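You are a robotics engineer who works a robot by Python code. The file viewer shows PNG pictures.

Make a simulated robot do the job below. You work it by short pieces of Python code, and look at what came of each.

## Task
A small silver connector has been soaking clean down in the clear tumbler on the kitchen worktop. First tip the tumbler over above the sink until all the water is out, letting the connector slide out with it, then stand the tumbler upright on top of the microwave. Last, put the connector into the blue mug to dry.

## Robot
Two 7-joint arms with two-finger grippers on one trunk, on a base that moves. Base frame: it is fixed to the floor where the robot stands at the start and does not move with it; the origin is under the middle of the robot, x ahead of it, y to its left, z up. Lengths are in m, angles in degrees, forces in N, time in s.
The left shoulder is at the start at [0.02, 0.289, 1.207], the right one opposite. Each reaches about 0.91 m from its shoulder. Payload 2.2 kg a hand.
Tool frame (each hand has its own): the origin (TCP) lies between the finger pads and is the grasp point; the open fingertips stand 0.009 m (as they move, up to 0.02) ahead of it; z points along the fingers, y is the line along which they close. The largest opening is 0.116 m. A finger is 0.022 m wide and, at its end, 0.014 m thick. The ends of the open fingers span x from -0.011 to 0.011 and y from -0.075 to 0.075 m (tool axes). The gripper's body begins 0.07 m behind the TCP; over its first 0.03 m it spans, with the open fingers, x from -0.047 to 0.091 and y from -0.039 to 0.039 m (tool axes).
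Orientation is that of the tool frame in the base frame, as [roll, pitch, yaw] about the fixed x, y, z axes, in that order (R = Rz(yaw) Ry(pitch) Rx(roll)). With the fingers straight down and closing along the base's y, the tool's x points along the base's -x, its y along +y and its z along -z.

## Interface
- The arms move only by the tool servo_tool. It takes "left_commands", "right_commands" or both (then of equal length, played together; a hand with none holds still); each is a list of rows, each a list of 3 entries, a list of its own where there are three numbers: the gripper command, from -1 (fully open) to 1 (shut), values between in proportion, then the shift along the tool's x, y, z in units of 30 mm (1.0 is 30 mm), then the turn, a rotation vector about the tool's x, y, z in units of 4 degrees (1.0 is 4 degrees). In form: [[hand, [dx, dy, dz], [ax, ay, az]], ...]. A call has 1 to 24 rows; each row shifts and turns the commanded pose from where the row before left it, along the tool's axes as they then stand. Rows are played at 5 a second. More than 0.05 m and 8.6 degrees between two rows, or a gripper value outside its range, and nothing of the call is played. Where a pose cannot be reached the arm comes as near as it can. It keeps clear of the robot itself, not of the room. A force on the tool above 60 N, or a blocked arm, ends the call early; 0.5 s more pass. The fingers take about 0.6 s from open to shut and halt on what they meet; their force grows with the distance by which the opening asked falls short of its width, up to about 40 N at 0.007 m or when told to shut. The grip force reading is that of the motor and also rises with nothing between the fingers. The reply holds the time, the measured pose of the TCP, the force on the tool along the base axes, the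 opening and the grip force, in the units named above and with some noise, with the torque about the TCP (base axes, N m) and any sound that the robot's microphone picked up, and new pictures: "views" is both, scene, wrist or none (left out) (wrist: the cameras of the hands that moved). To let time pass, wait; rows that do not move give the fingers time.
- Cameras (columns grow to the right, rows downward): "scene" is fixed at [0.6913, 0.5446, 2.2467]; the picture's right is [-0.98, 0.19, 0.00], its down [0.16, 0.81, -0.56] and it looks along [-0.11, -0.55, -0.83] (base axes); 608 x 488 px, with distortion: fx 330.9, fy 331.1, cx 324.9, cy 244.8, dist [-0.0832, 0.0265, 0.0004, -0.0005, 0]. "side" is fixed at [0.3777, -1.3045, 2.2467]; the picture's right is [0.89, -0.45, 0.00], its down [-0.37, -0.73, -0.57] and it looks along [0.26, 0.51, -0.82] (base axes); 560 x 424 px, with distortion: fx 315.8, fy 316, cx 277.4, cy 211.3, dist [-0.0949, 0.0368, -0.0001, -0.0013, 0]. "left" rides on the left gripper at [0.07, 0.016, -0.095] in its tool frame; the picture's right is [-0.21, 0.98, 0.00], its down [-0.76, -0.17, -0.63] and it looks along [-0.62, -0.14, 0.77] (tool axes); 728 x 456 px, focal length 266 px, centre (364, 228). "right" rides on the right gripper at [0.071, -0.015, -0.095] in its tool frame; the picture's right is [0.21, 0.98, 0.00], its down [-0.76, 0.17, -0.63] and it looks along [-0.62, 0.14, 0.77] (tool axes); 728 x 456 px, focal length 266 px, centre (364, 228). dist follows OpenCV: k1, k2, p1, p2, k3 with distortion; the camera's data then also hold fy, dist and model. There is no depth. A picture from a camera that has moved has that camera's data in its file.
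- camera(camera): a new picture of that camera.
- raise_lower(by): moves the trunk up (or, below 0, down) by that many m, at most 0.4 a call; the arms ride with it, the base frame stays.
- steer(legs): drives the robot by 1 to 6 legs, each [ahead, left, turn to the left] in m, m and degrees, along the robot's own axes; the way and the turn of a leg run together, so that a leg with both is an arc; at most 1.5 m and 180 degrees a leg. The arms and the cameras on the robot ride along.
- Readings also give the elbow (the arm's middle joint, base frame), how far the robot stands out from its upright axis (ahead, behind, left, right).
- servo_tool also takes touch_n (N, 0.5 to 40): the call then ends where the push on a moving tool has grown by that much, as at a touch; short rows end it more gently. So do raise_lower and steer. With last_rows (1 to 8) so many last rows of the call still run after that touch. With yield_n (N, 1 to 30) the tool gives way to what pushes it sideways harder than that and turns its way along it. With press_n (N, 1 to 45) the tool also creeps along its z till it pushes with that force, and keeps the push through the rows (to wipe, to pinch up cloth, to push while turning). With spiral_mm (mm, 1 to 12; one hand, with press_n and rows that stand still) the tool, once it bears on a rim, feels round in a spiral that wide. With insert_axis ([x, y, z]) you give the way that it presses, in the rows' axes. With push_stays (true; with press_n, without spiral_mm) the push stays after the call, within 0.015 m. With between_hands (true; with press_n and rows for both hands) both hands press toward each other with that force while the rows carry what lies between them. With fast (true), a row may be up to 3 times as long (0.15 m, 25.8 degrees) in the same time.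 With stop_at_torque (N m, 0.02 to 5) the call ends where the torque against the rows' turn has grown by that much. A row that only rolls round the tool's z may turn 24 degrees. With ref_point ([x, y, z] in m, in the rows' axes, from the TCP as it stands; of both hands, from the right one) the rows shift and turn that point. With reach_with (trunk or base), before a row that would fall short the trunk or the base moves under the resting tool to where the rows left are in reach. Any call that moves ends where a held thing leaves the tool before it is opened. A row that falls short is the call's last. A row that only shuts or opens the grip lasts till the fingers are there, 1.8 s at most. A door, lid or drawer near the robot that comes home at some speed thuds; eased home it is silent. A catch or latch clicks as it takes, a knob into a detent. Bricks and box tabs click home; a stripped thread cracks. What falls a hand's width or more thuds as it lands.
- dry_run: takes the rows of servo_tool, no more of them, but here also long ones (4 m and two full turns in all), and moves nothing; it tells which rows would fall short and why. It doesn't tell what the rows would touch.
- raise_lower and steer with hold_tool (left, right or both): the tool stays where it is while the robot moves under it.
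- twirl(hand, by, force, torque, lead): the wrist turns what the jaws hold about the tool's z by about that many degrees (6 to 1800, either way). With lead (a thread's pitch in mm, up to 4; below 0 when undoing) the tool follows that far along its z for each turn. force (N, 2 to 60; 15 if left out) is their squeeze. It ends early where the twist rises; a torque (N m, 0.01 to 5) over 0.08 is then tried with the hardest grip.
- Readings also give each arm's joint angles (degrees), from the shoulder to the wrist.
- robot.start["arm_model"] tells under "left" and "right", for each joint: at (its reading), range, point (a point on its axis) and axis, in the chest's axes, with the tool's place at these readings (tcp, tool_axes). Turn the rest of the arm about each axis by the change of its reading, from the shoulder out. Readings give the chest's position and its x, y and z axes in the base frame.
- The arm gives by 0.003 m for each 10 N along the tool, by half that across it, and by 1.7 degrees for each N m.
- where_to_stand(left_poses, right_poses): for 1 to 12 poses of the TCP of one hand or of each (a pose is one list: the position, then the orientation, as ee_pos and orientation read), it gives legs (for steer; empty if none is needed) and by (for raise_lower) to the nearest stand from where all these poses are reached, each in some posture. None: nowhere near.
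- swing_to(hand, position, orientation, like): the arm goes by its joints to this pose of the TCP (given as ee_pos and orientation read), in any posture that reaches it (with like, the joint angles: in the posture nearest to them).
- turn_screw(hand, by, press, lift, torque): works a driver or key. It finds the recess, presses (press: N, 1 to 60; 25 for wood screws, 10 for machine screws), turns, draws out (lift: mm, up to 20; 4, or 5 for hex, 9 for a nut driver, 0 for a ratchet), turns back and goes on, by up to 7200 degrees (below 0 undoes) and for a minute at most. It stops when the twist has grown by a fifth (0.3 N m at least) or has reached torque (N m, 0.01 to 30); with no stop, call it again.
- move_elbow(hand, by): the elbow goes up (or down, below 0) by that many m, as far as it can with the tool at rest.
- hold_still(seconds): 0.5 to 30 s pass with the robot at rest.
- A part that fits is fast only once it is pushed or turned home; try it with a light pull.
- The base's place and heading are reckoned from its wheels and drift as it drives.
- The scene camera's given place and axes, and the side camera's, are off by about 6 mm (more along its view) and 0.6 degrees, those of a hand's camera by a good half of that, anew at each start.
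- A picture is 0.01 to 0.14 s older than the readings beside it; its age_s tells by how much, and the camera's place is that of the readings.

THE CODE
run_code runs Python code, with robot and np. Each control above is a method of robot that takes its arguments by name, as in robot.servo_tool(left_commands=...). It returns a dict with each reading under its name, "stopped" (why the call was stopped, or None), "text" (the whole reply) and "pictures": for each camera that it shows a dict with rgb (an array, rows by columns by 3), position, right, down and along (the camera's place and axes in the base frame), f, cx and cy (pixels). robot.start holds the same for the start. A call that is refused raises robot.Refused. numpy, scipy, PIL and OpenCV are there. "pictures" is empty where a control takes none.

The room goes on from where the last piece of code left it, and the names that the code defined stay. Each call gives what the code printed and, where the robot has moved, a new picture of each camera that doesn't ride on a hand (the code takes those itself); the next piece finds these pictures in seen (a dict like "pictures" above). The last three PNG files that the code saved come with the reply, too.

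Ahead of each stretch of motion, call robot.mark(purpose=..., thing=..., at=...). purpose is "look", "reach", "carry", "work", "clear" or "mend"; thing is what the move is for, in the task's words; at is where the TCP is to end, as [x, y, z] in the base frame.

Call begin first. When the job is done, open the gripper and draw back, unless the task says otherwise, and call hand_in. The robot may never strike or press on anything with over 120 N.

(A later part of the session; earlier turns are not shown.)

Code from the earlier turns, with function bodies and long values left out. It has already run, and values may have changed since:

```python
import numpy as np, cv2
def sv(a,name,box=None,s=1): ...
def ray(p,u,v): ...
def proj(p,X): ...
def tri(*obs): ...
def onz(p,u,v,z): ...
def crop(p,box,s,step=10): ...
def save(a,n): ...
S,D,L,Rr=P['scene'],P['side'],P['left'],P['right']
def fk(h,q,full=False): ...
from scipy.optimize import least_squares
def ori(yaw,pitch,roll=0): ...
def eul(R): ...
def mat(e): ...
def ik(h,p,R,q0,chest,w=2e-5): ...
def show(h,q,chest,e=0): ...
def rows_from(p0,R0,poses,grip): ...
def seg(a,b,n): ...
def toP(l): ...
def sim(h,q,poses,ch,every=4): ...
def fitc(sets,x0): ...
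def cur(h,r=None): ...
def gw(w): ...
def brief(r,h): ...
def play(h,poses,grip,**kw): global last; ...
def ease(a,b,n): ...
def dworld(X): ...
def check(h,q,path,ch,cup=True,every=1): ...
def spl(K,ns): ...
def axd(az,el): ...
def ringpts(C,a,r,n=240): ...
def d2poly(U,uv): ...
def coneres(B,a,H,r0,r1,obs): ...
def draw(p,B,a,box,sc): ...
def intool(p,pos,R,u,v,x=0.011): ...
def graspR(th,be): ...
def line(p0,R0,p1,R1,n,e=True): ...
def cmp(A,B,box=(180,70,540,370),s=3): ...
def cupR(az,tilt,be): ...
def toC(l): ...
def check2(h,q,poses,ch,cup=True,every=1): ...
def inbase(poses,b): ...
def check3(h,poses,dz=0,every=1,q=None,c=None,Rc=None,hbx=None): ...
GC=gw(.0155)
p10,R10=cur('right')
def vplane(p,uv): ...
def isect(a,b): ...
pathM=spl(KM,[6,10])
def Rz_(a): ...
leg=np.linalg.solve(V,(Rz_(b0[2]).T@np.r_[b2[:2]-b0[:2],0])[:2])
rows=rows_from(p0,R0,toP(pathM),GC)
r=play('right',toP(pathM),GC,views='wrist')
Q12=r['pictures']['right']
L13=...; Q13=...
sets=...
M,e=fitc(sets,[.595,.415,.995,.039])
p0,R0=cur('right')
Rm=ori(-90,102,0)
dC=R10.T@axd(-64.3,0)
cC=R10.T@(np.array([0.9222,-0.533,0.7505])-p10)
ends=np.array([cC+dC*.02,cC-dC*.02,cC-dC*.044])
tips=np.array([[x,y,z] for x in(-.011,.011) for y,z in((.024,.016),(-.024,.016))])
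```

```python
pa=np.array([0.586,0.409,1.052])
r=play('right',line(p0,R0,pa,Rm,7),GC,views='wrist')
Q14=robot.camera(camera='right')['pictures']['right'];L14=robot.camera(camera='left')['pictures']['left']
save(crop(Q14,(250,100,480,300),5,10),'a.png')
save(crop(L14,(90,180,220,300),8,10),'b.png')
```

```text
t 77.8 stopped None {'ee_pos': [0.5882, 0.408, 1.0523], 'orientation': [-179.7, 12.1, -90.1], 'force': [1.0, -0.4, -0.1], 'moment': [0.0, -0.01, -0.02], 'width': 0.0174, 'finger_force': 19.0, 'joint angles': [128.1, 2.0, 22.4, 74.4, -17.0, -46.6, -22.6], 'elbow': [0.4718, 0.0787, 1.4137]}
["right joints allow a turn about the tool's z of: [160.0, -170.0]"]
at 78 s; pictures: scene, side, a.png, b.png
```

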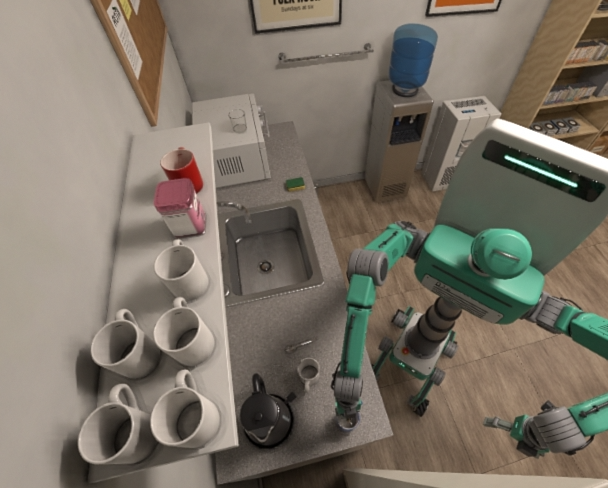

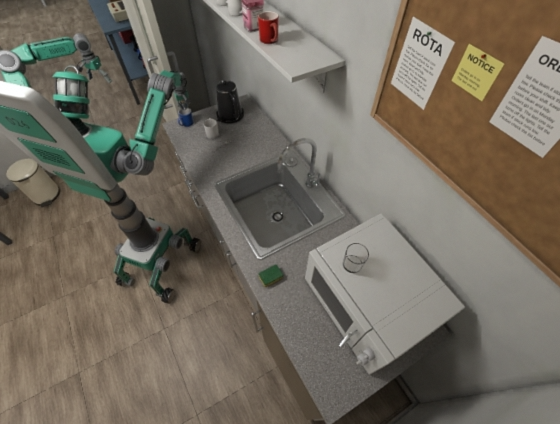

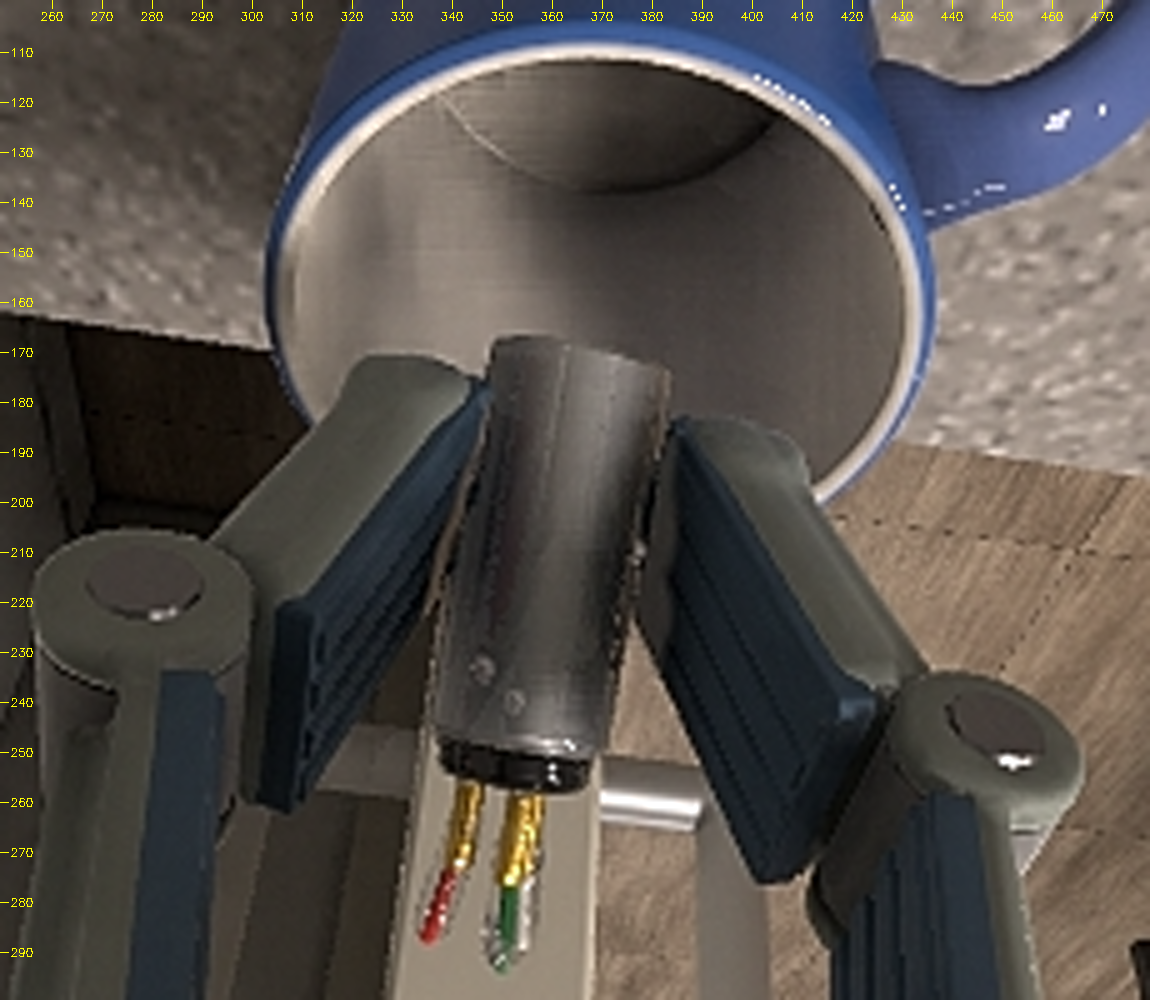

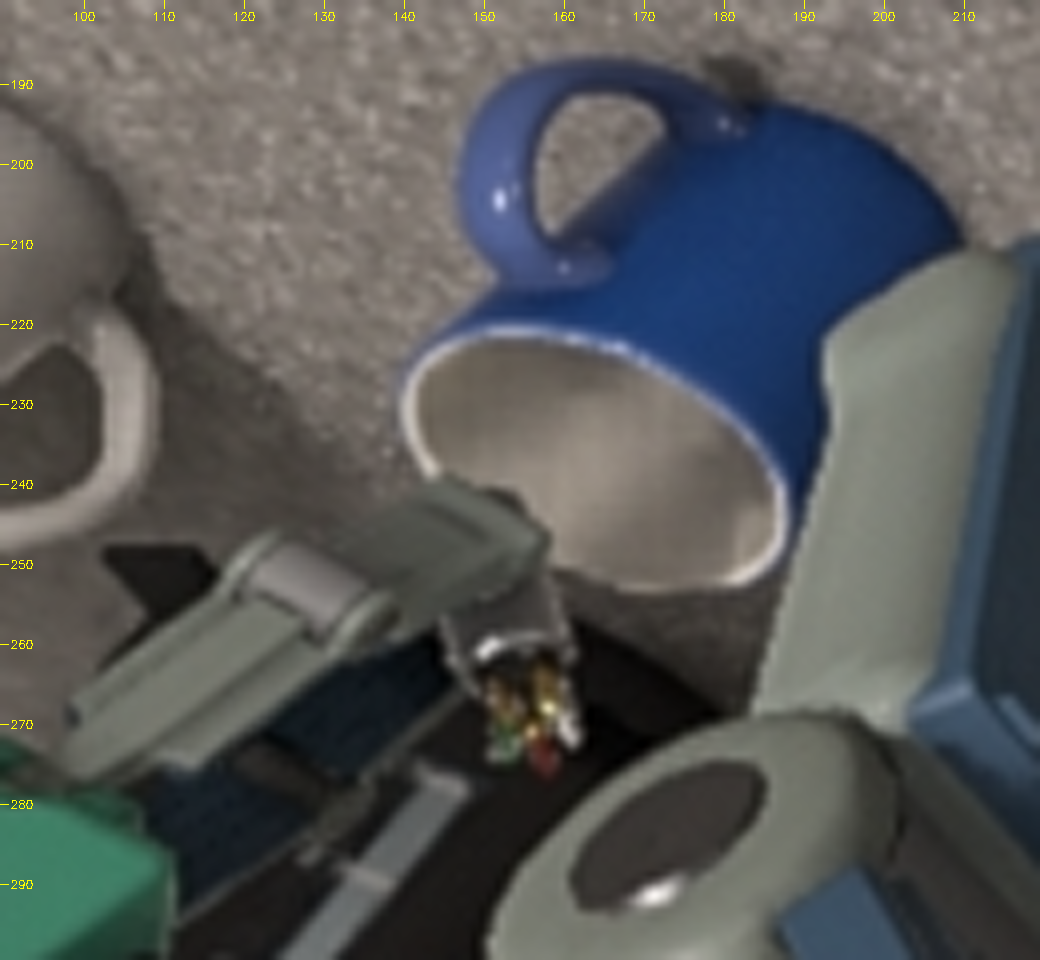

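```python
rim14=[(305,157),(311,136),(335,117),(368,109.5),(400,117),(422,135),(432.5,162),(427,185),(414,198.5),(311,181)]
M,e=fitc([(Q14,rim14),sets[0]],[.585,.417,1.0,.038]);print(M,e)
for z in (.996,1.0,1.004):
    X=np.array([onz(Q14,*uv,z) for uv in rim14]);s=least_squares(lambda x:np.hypot(X[:,0]-x[0],X[:,1]-x[1])-x[2],[.6,.42,.04]);print(z,s.x.round(4))
print('tcp',cur('right')[0], 'red tip',tri((Q14,335,287),(L14,157.5,275.5)), cur('right')[0]+cur('right')[1]@ends[2])
```

```text
[0.5863 0.4139 1.0126 0.0358] 0.0017
0.996 [0.5834 0.4279 0.0405]
1.0 [0.5839 0.4247 0.0393]
1.004 [0.5845 0.4215 0.0382]
tcp [0.5882 0.408  1.0523] red tip (array([0.5928, 0.4417, 1.0708]), [0.0023, 0.0023]) [0.58854315 0.44292902 1.07144267]
at 78 s; pictures: none, as the robot has not moved
```

```python
p0,R0=cur('right')
pm=np.array([0.5848,0.413,1.011])
r=play('right',line(p0,R0,pm,Rm,7,False),GC,touch_n=3,views='wrist')
Q15=robot.camera(camera='right')['pictures']['right'];L15=robot.camera(camera='left')['pictures']['left']
save(crop(Q15,(230,100,500,320),4,10),'a.png')
save(crop(L15,(90,180,220,300),8,10),'b.png')
```

```text
t 80.0 stopped None {'ee_pos': [0.5833, 0.4129, 1.0105], 'orientation': [179.7, 12.1, -90.2], 'force': [0.1, 0.1, 0.1], 'moment': [0.0, 0.0, -0.02], 'width': 0.0174, 'finger_force': 19.0, 'joint angles': [124.1, 1.1, 21.9, 74.2, -17.2, -42.9, -22.5], 'elbow': [0.4779, 0.093, 1.3882]}
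["right joints allow a turn about the tool's z of: [160.0, -170.0]"]
at 80 s; pictures: scene, side, a.png, b.png
```

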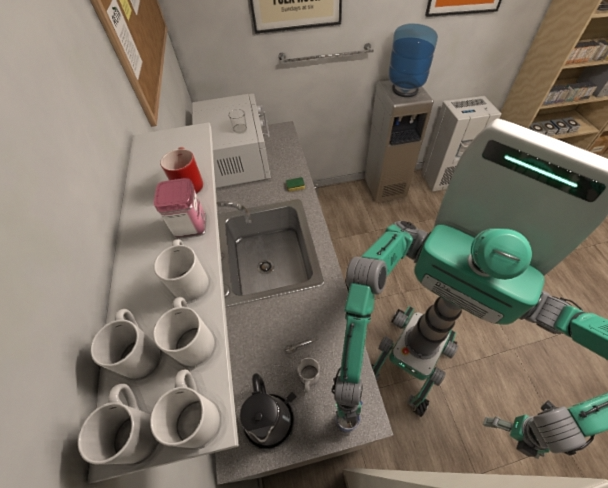

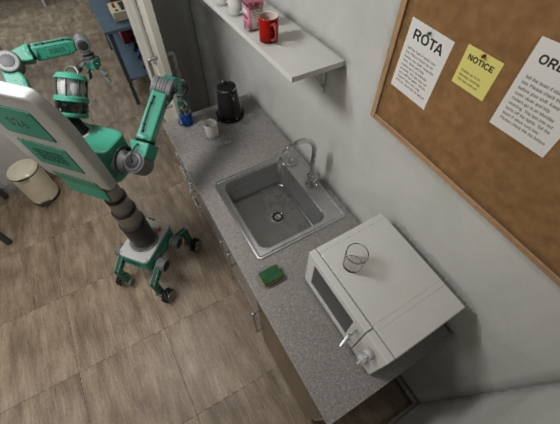

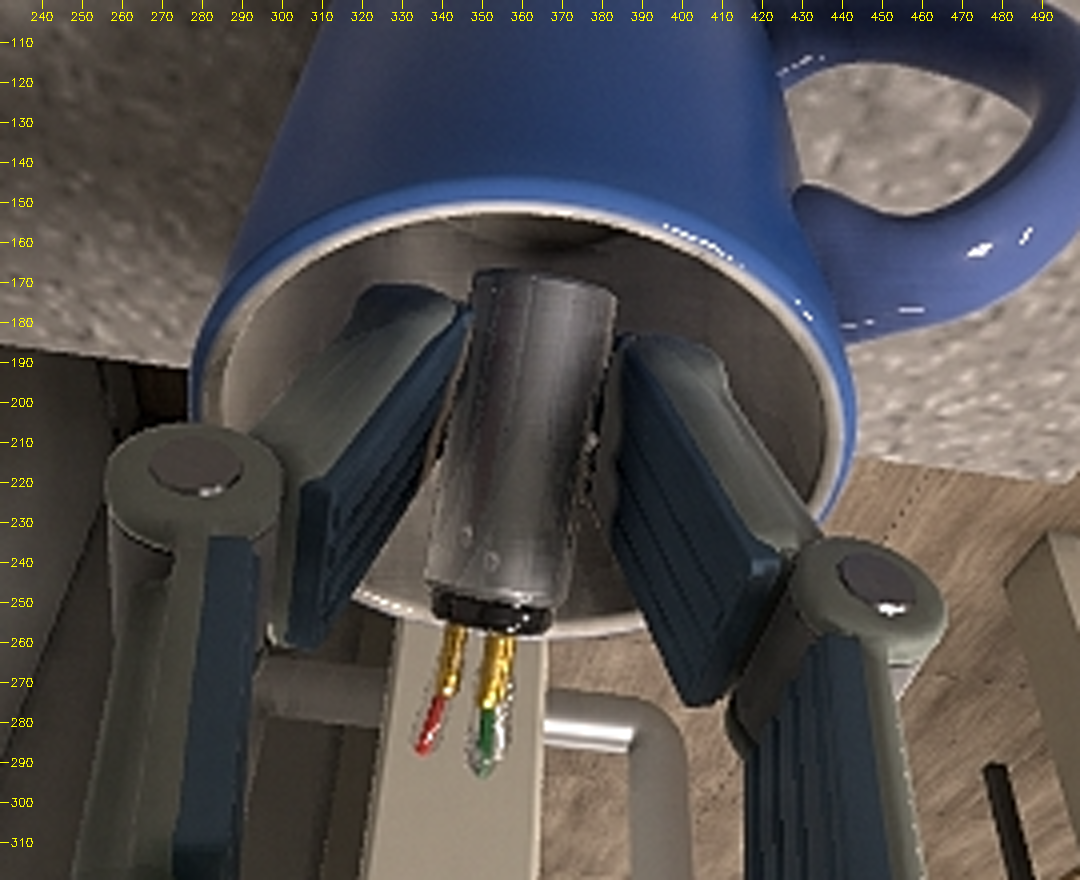

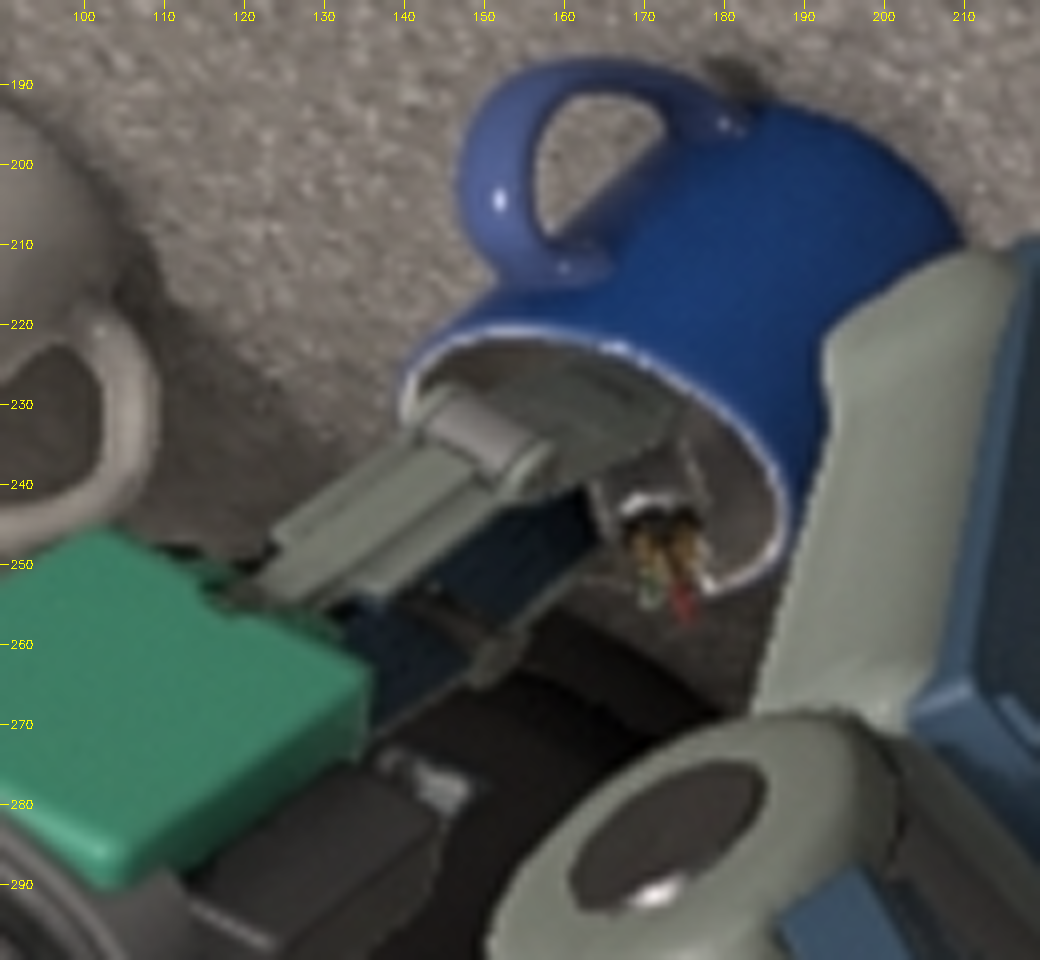

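```python
rim15=[(281,200),(290,178),(320,157),(356,151),(400,160),(428,180),(439,205),(433,226),(325,250),(378,257)]
M,e=fitc([(Q14,rim14),(Q15,rim15)],[.585,.42,1.0,.038]);print(M,e)
p0,R0=cur('right')
W=ends@R0.T+p0;print('radial',np.hypot(W[:,0]-M[0],W[:,1]-M[1]).round(4))
if np.hypot(W[:,0]-M[0],W[:,1]-M[1]).max()<0.034:
    pe=np.array([0.575,0.43,1.14])
    robot.mark(purpose='clear',thing='silver connector',at=[float(x) for x in pe])
    go=gw(.028)
    r=play('right',[(p0,R0)]*5,go,views='wrist')
    sv(r['pictures']['right']['rgb'],'a.png',(230,100,500,320),4)
```

```text
[0.5835 0.4285 0.9953 0.0408] 0.0007
radial [0.0219 0.0039 0.0193]
t 81.4 stopped None {'ee_pos': [0.5836, 0.4122, 1.0119], 'orientation': [179.6, 12.0, -89.7], 'force': [1.3, -0.6, -0.4], 'mean force': [-0.13, -0.01, -0.01], 'moment': [0.0, 0.0, 0.0], 'width': 0.0266, 'finger_force': 0.1, 'joint angles': [124.1, 1.2, 22.0, 74.2, -17.3, -43.1, -22.9], 'elbow': [0.4782, 0.0909, 1.3878]}
["right joints allow a turn about the tool's z of: [160.0, -170.0]"]
at 81 s; pictures: scene, side, a.png
```

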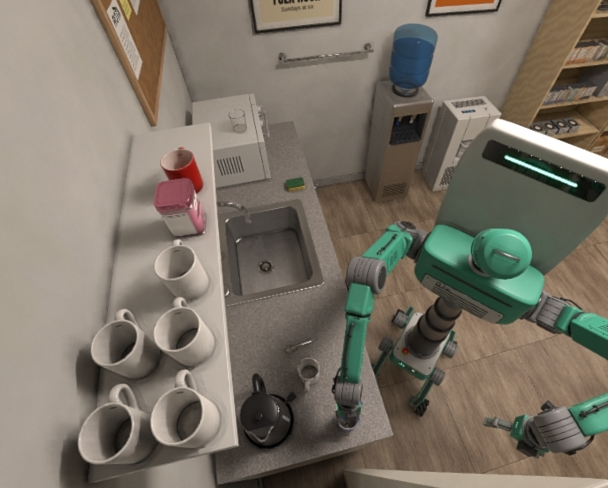

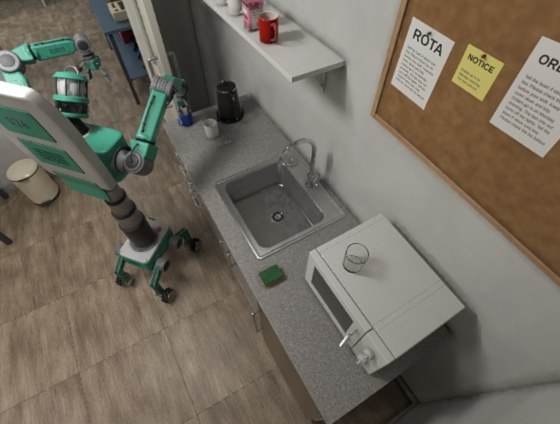

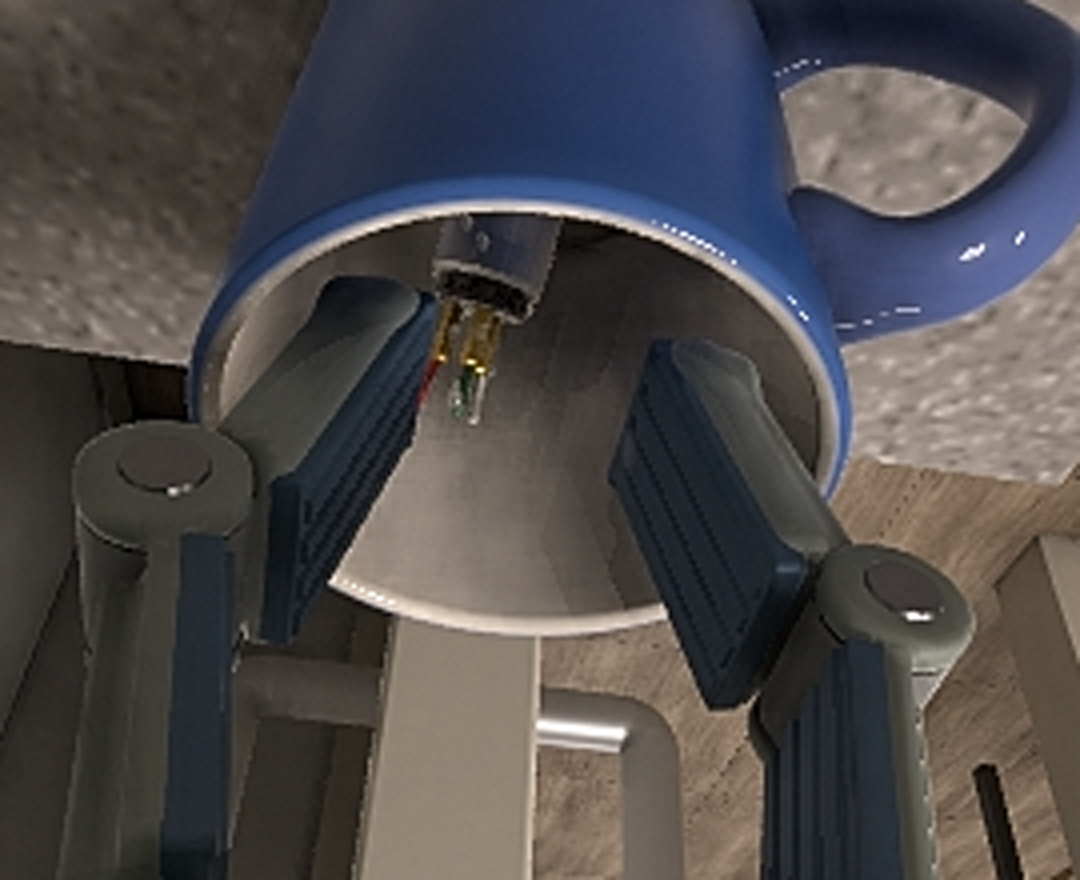

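```python
p0,R0=cur('right')
pe=np.array([0.53,0.33,1.17])
robot.mark(purpose='clear',thing='silver connector',at=[float(x) for x in pe])
pts=spl([p0,p0+[0,0,.06],pe],[4,7])
r=play('right',[(p,R0) for p in pts],[go]*4+list(np.linspace(go,-1,5))+[-1,-1],views='none')
F={c:robot.camera(camera=c)['pictures'][c] for c in ['scene','side','right','left']}
save(np.hstack([crop(F['scene'],(320,390,380,450),10,10),crop(F['side'],(325,228,385,288),10,10)]),'a.png')
sv(F['right']['rgb'],'b.png',None,2)
save(np.hstack([crop(S,(215,180,395,480),3,50),crop(F['scene'],(215,180,395,480),3,50)]),'c.png')
```

```text
t 84.2 stopped None {'ee_pos': [0.5297, 0.3296, 1.1701], 'orientation': [179.7, 12.1, -89.8], 'force': [-0.2, 0.0, 0.2], 'moment': [0.04, -0.03, 0.01], 'width': 0.1143, 'finger_force': 0.1, 'joint angles': [149.8, 7.1, 23.5, 93.7, -14.9, -50.1, -20.2], 'elbow': [0.4243, -0.0114, 1.5089]}
["right joints allow a turn about the tool's z of: [140.0, -180.0]"]
at 84 s; pictures: scene, side, a.png, b.png, c.png
```

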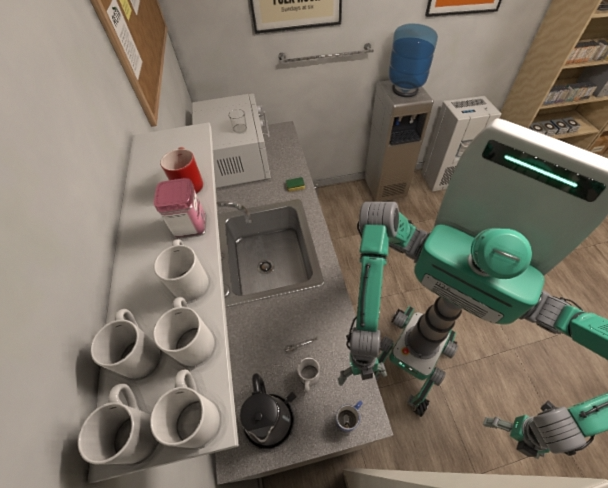

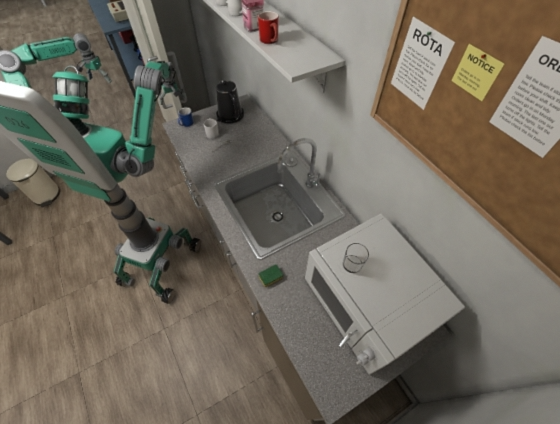

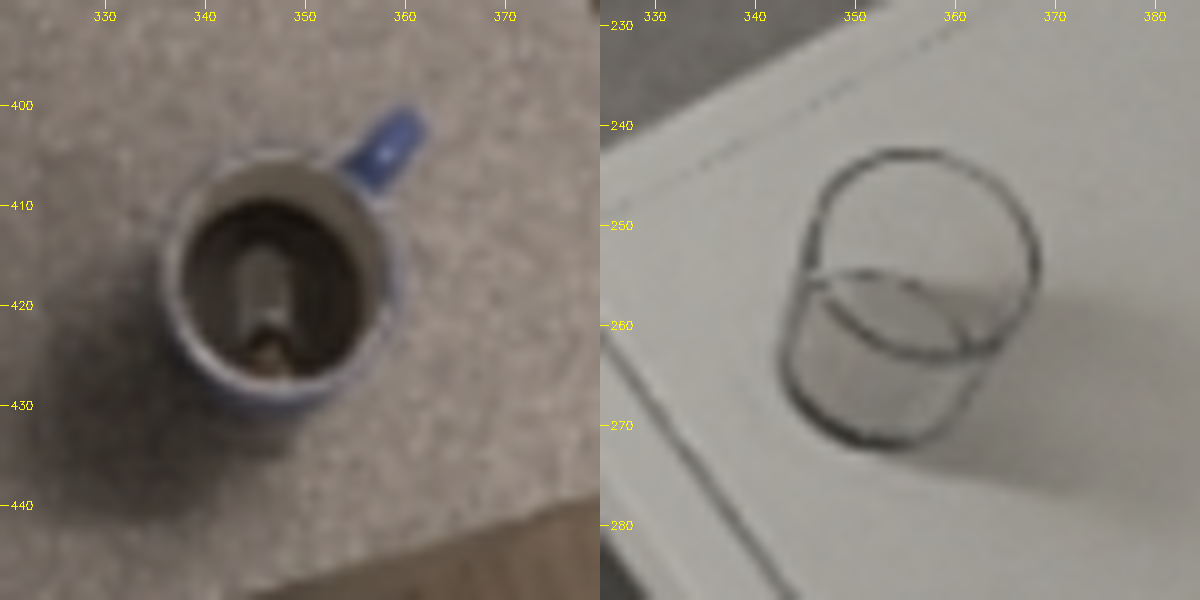

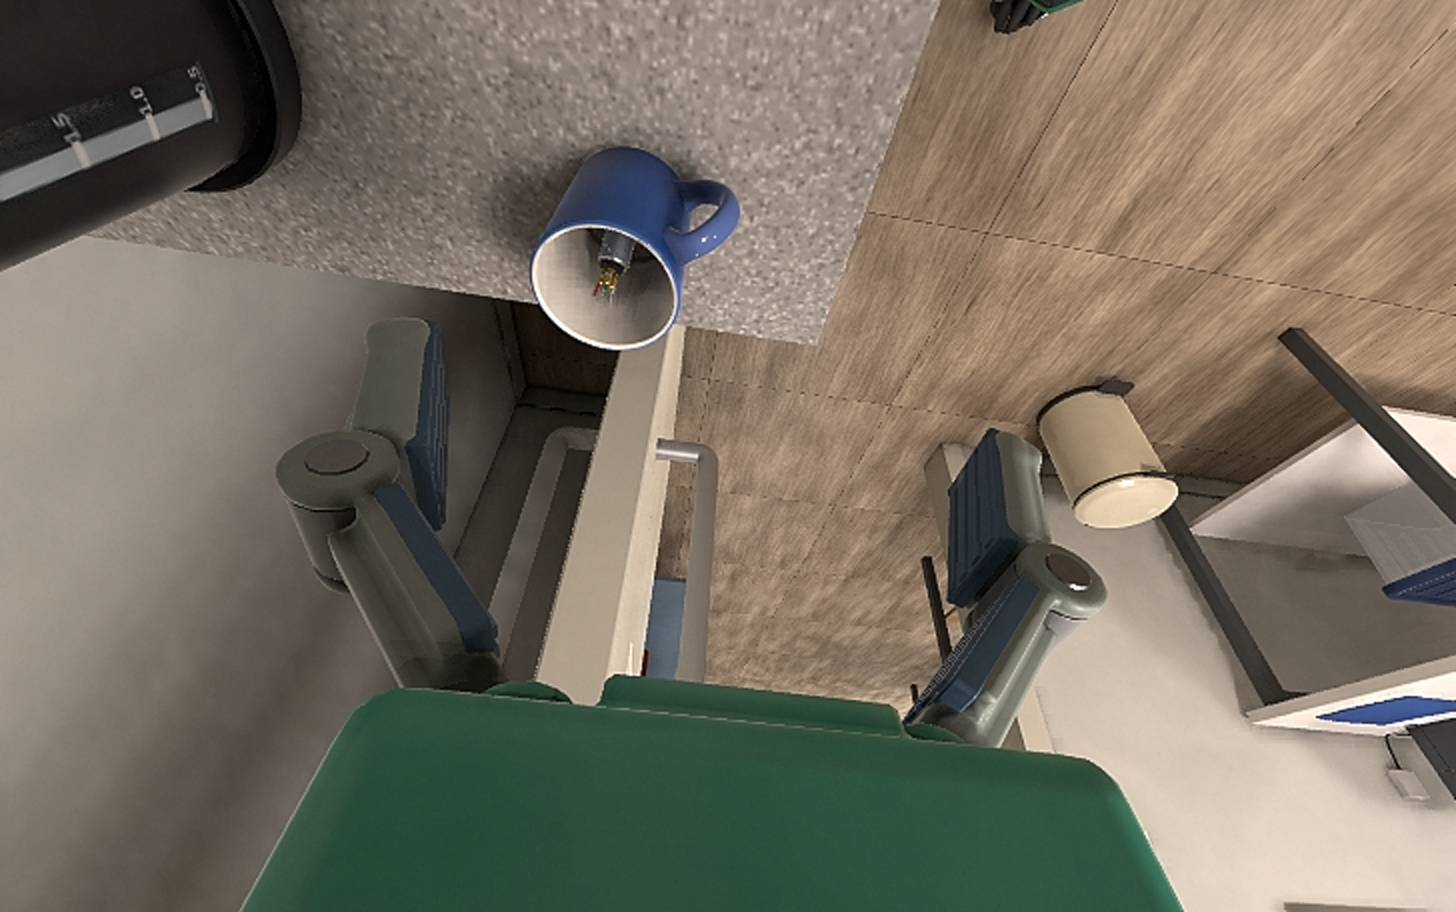

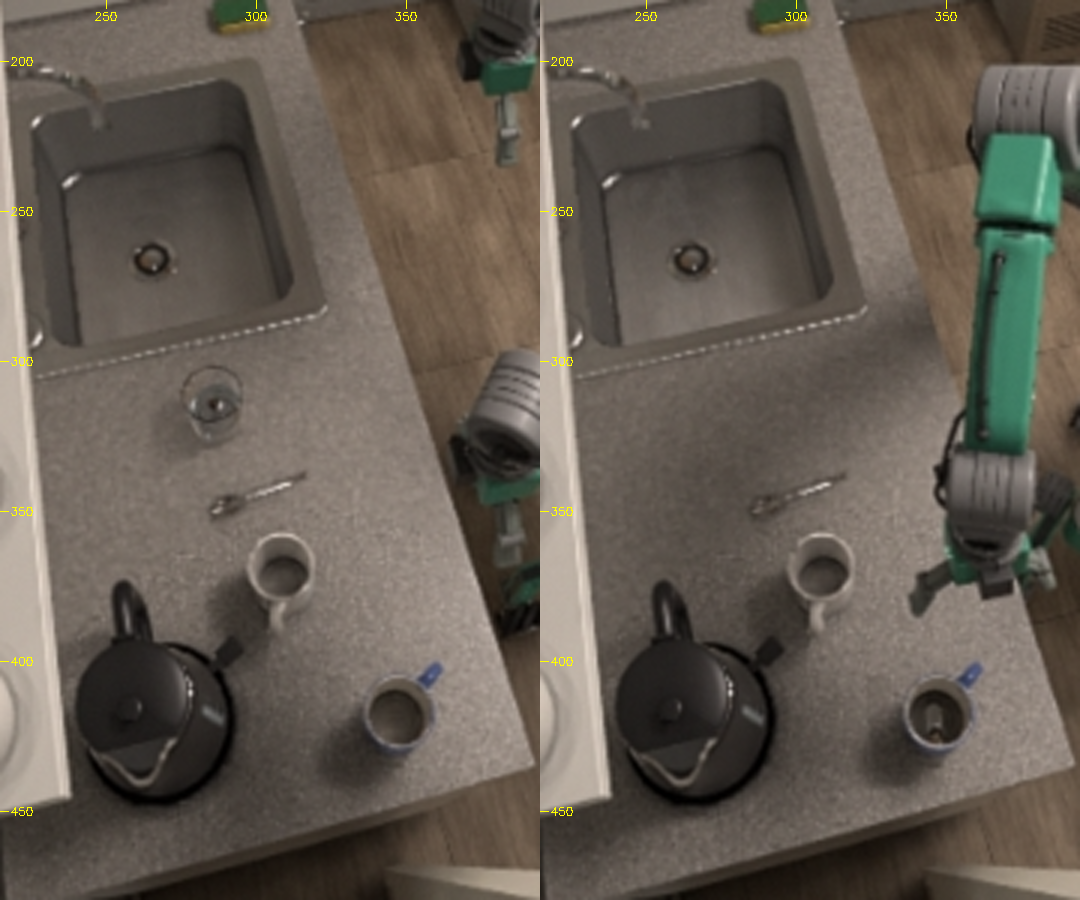

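Request:
hand_in()

```text
Handed in.
```

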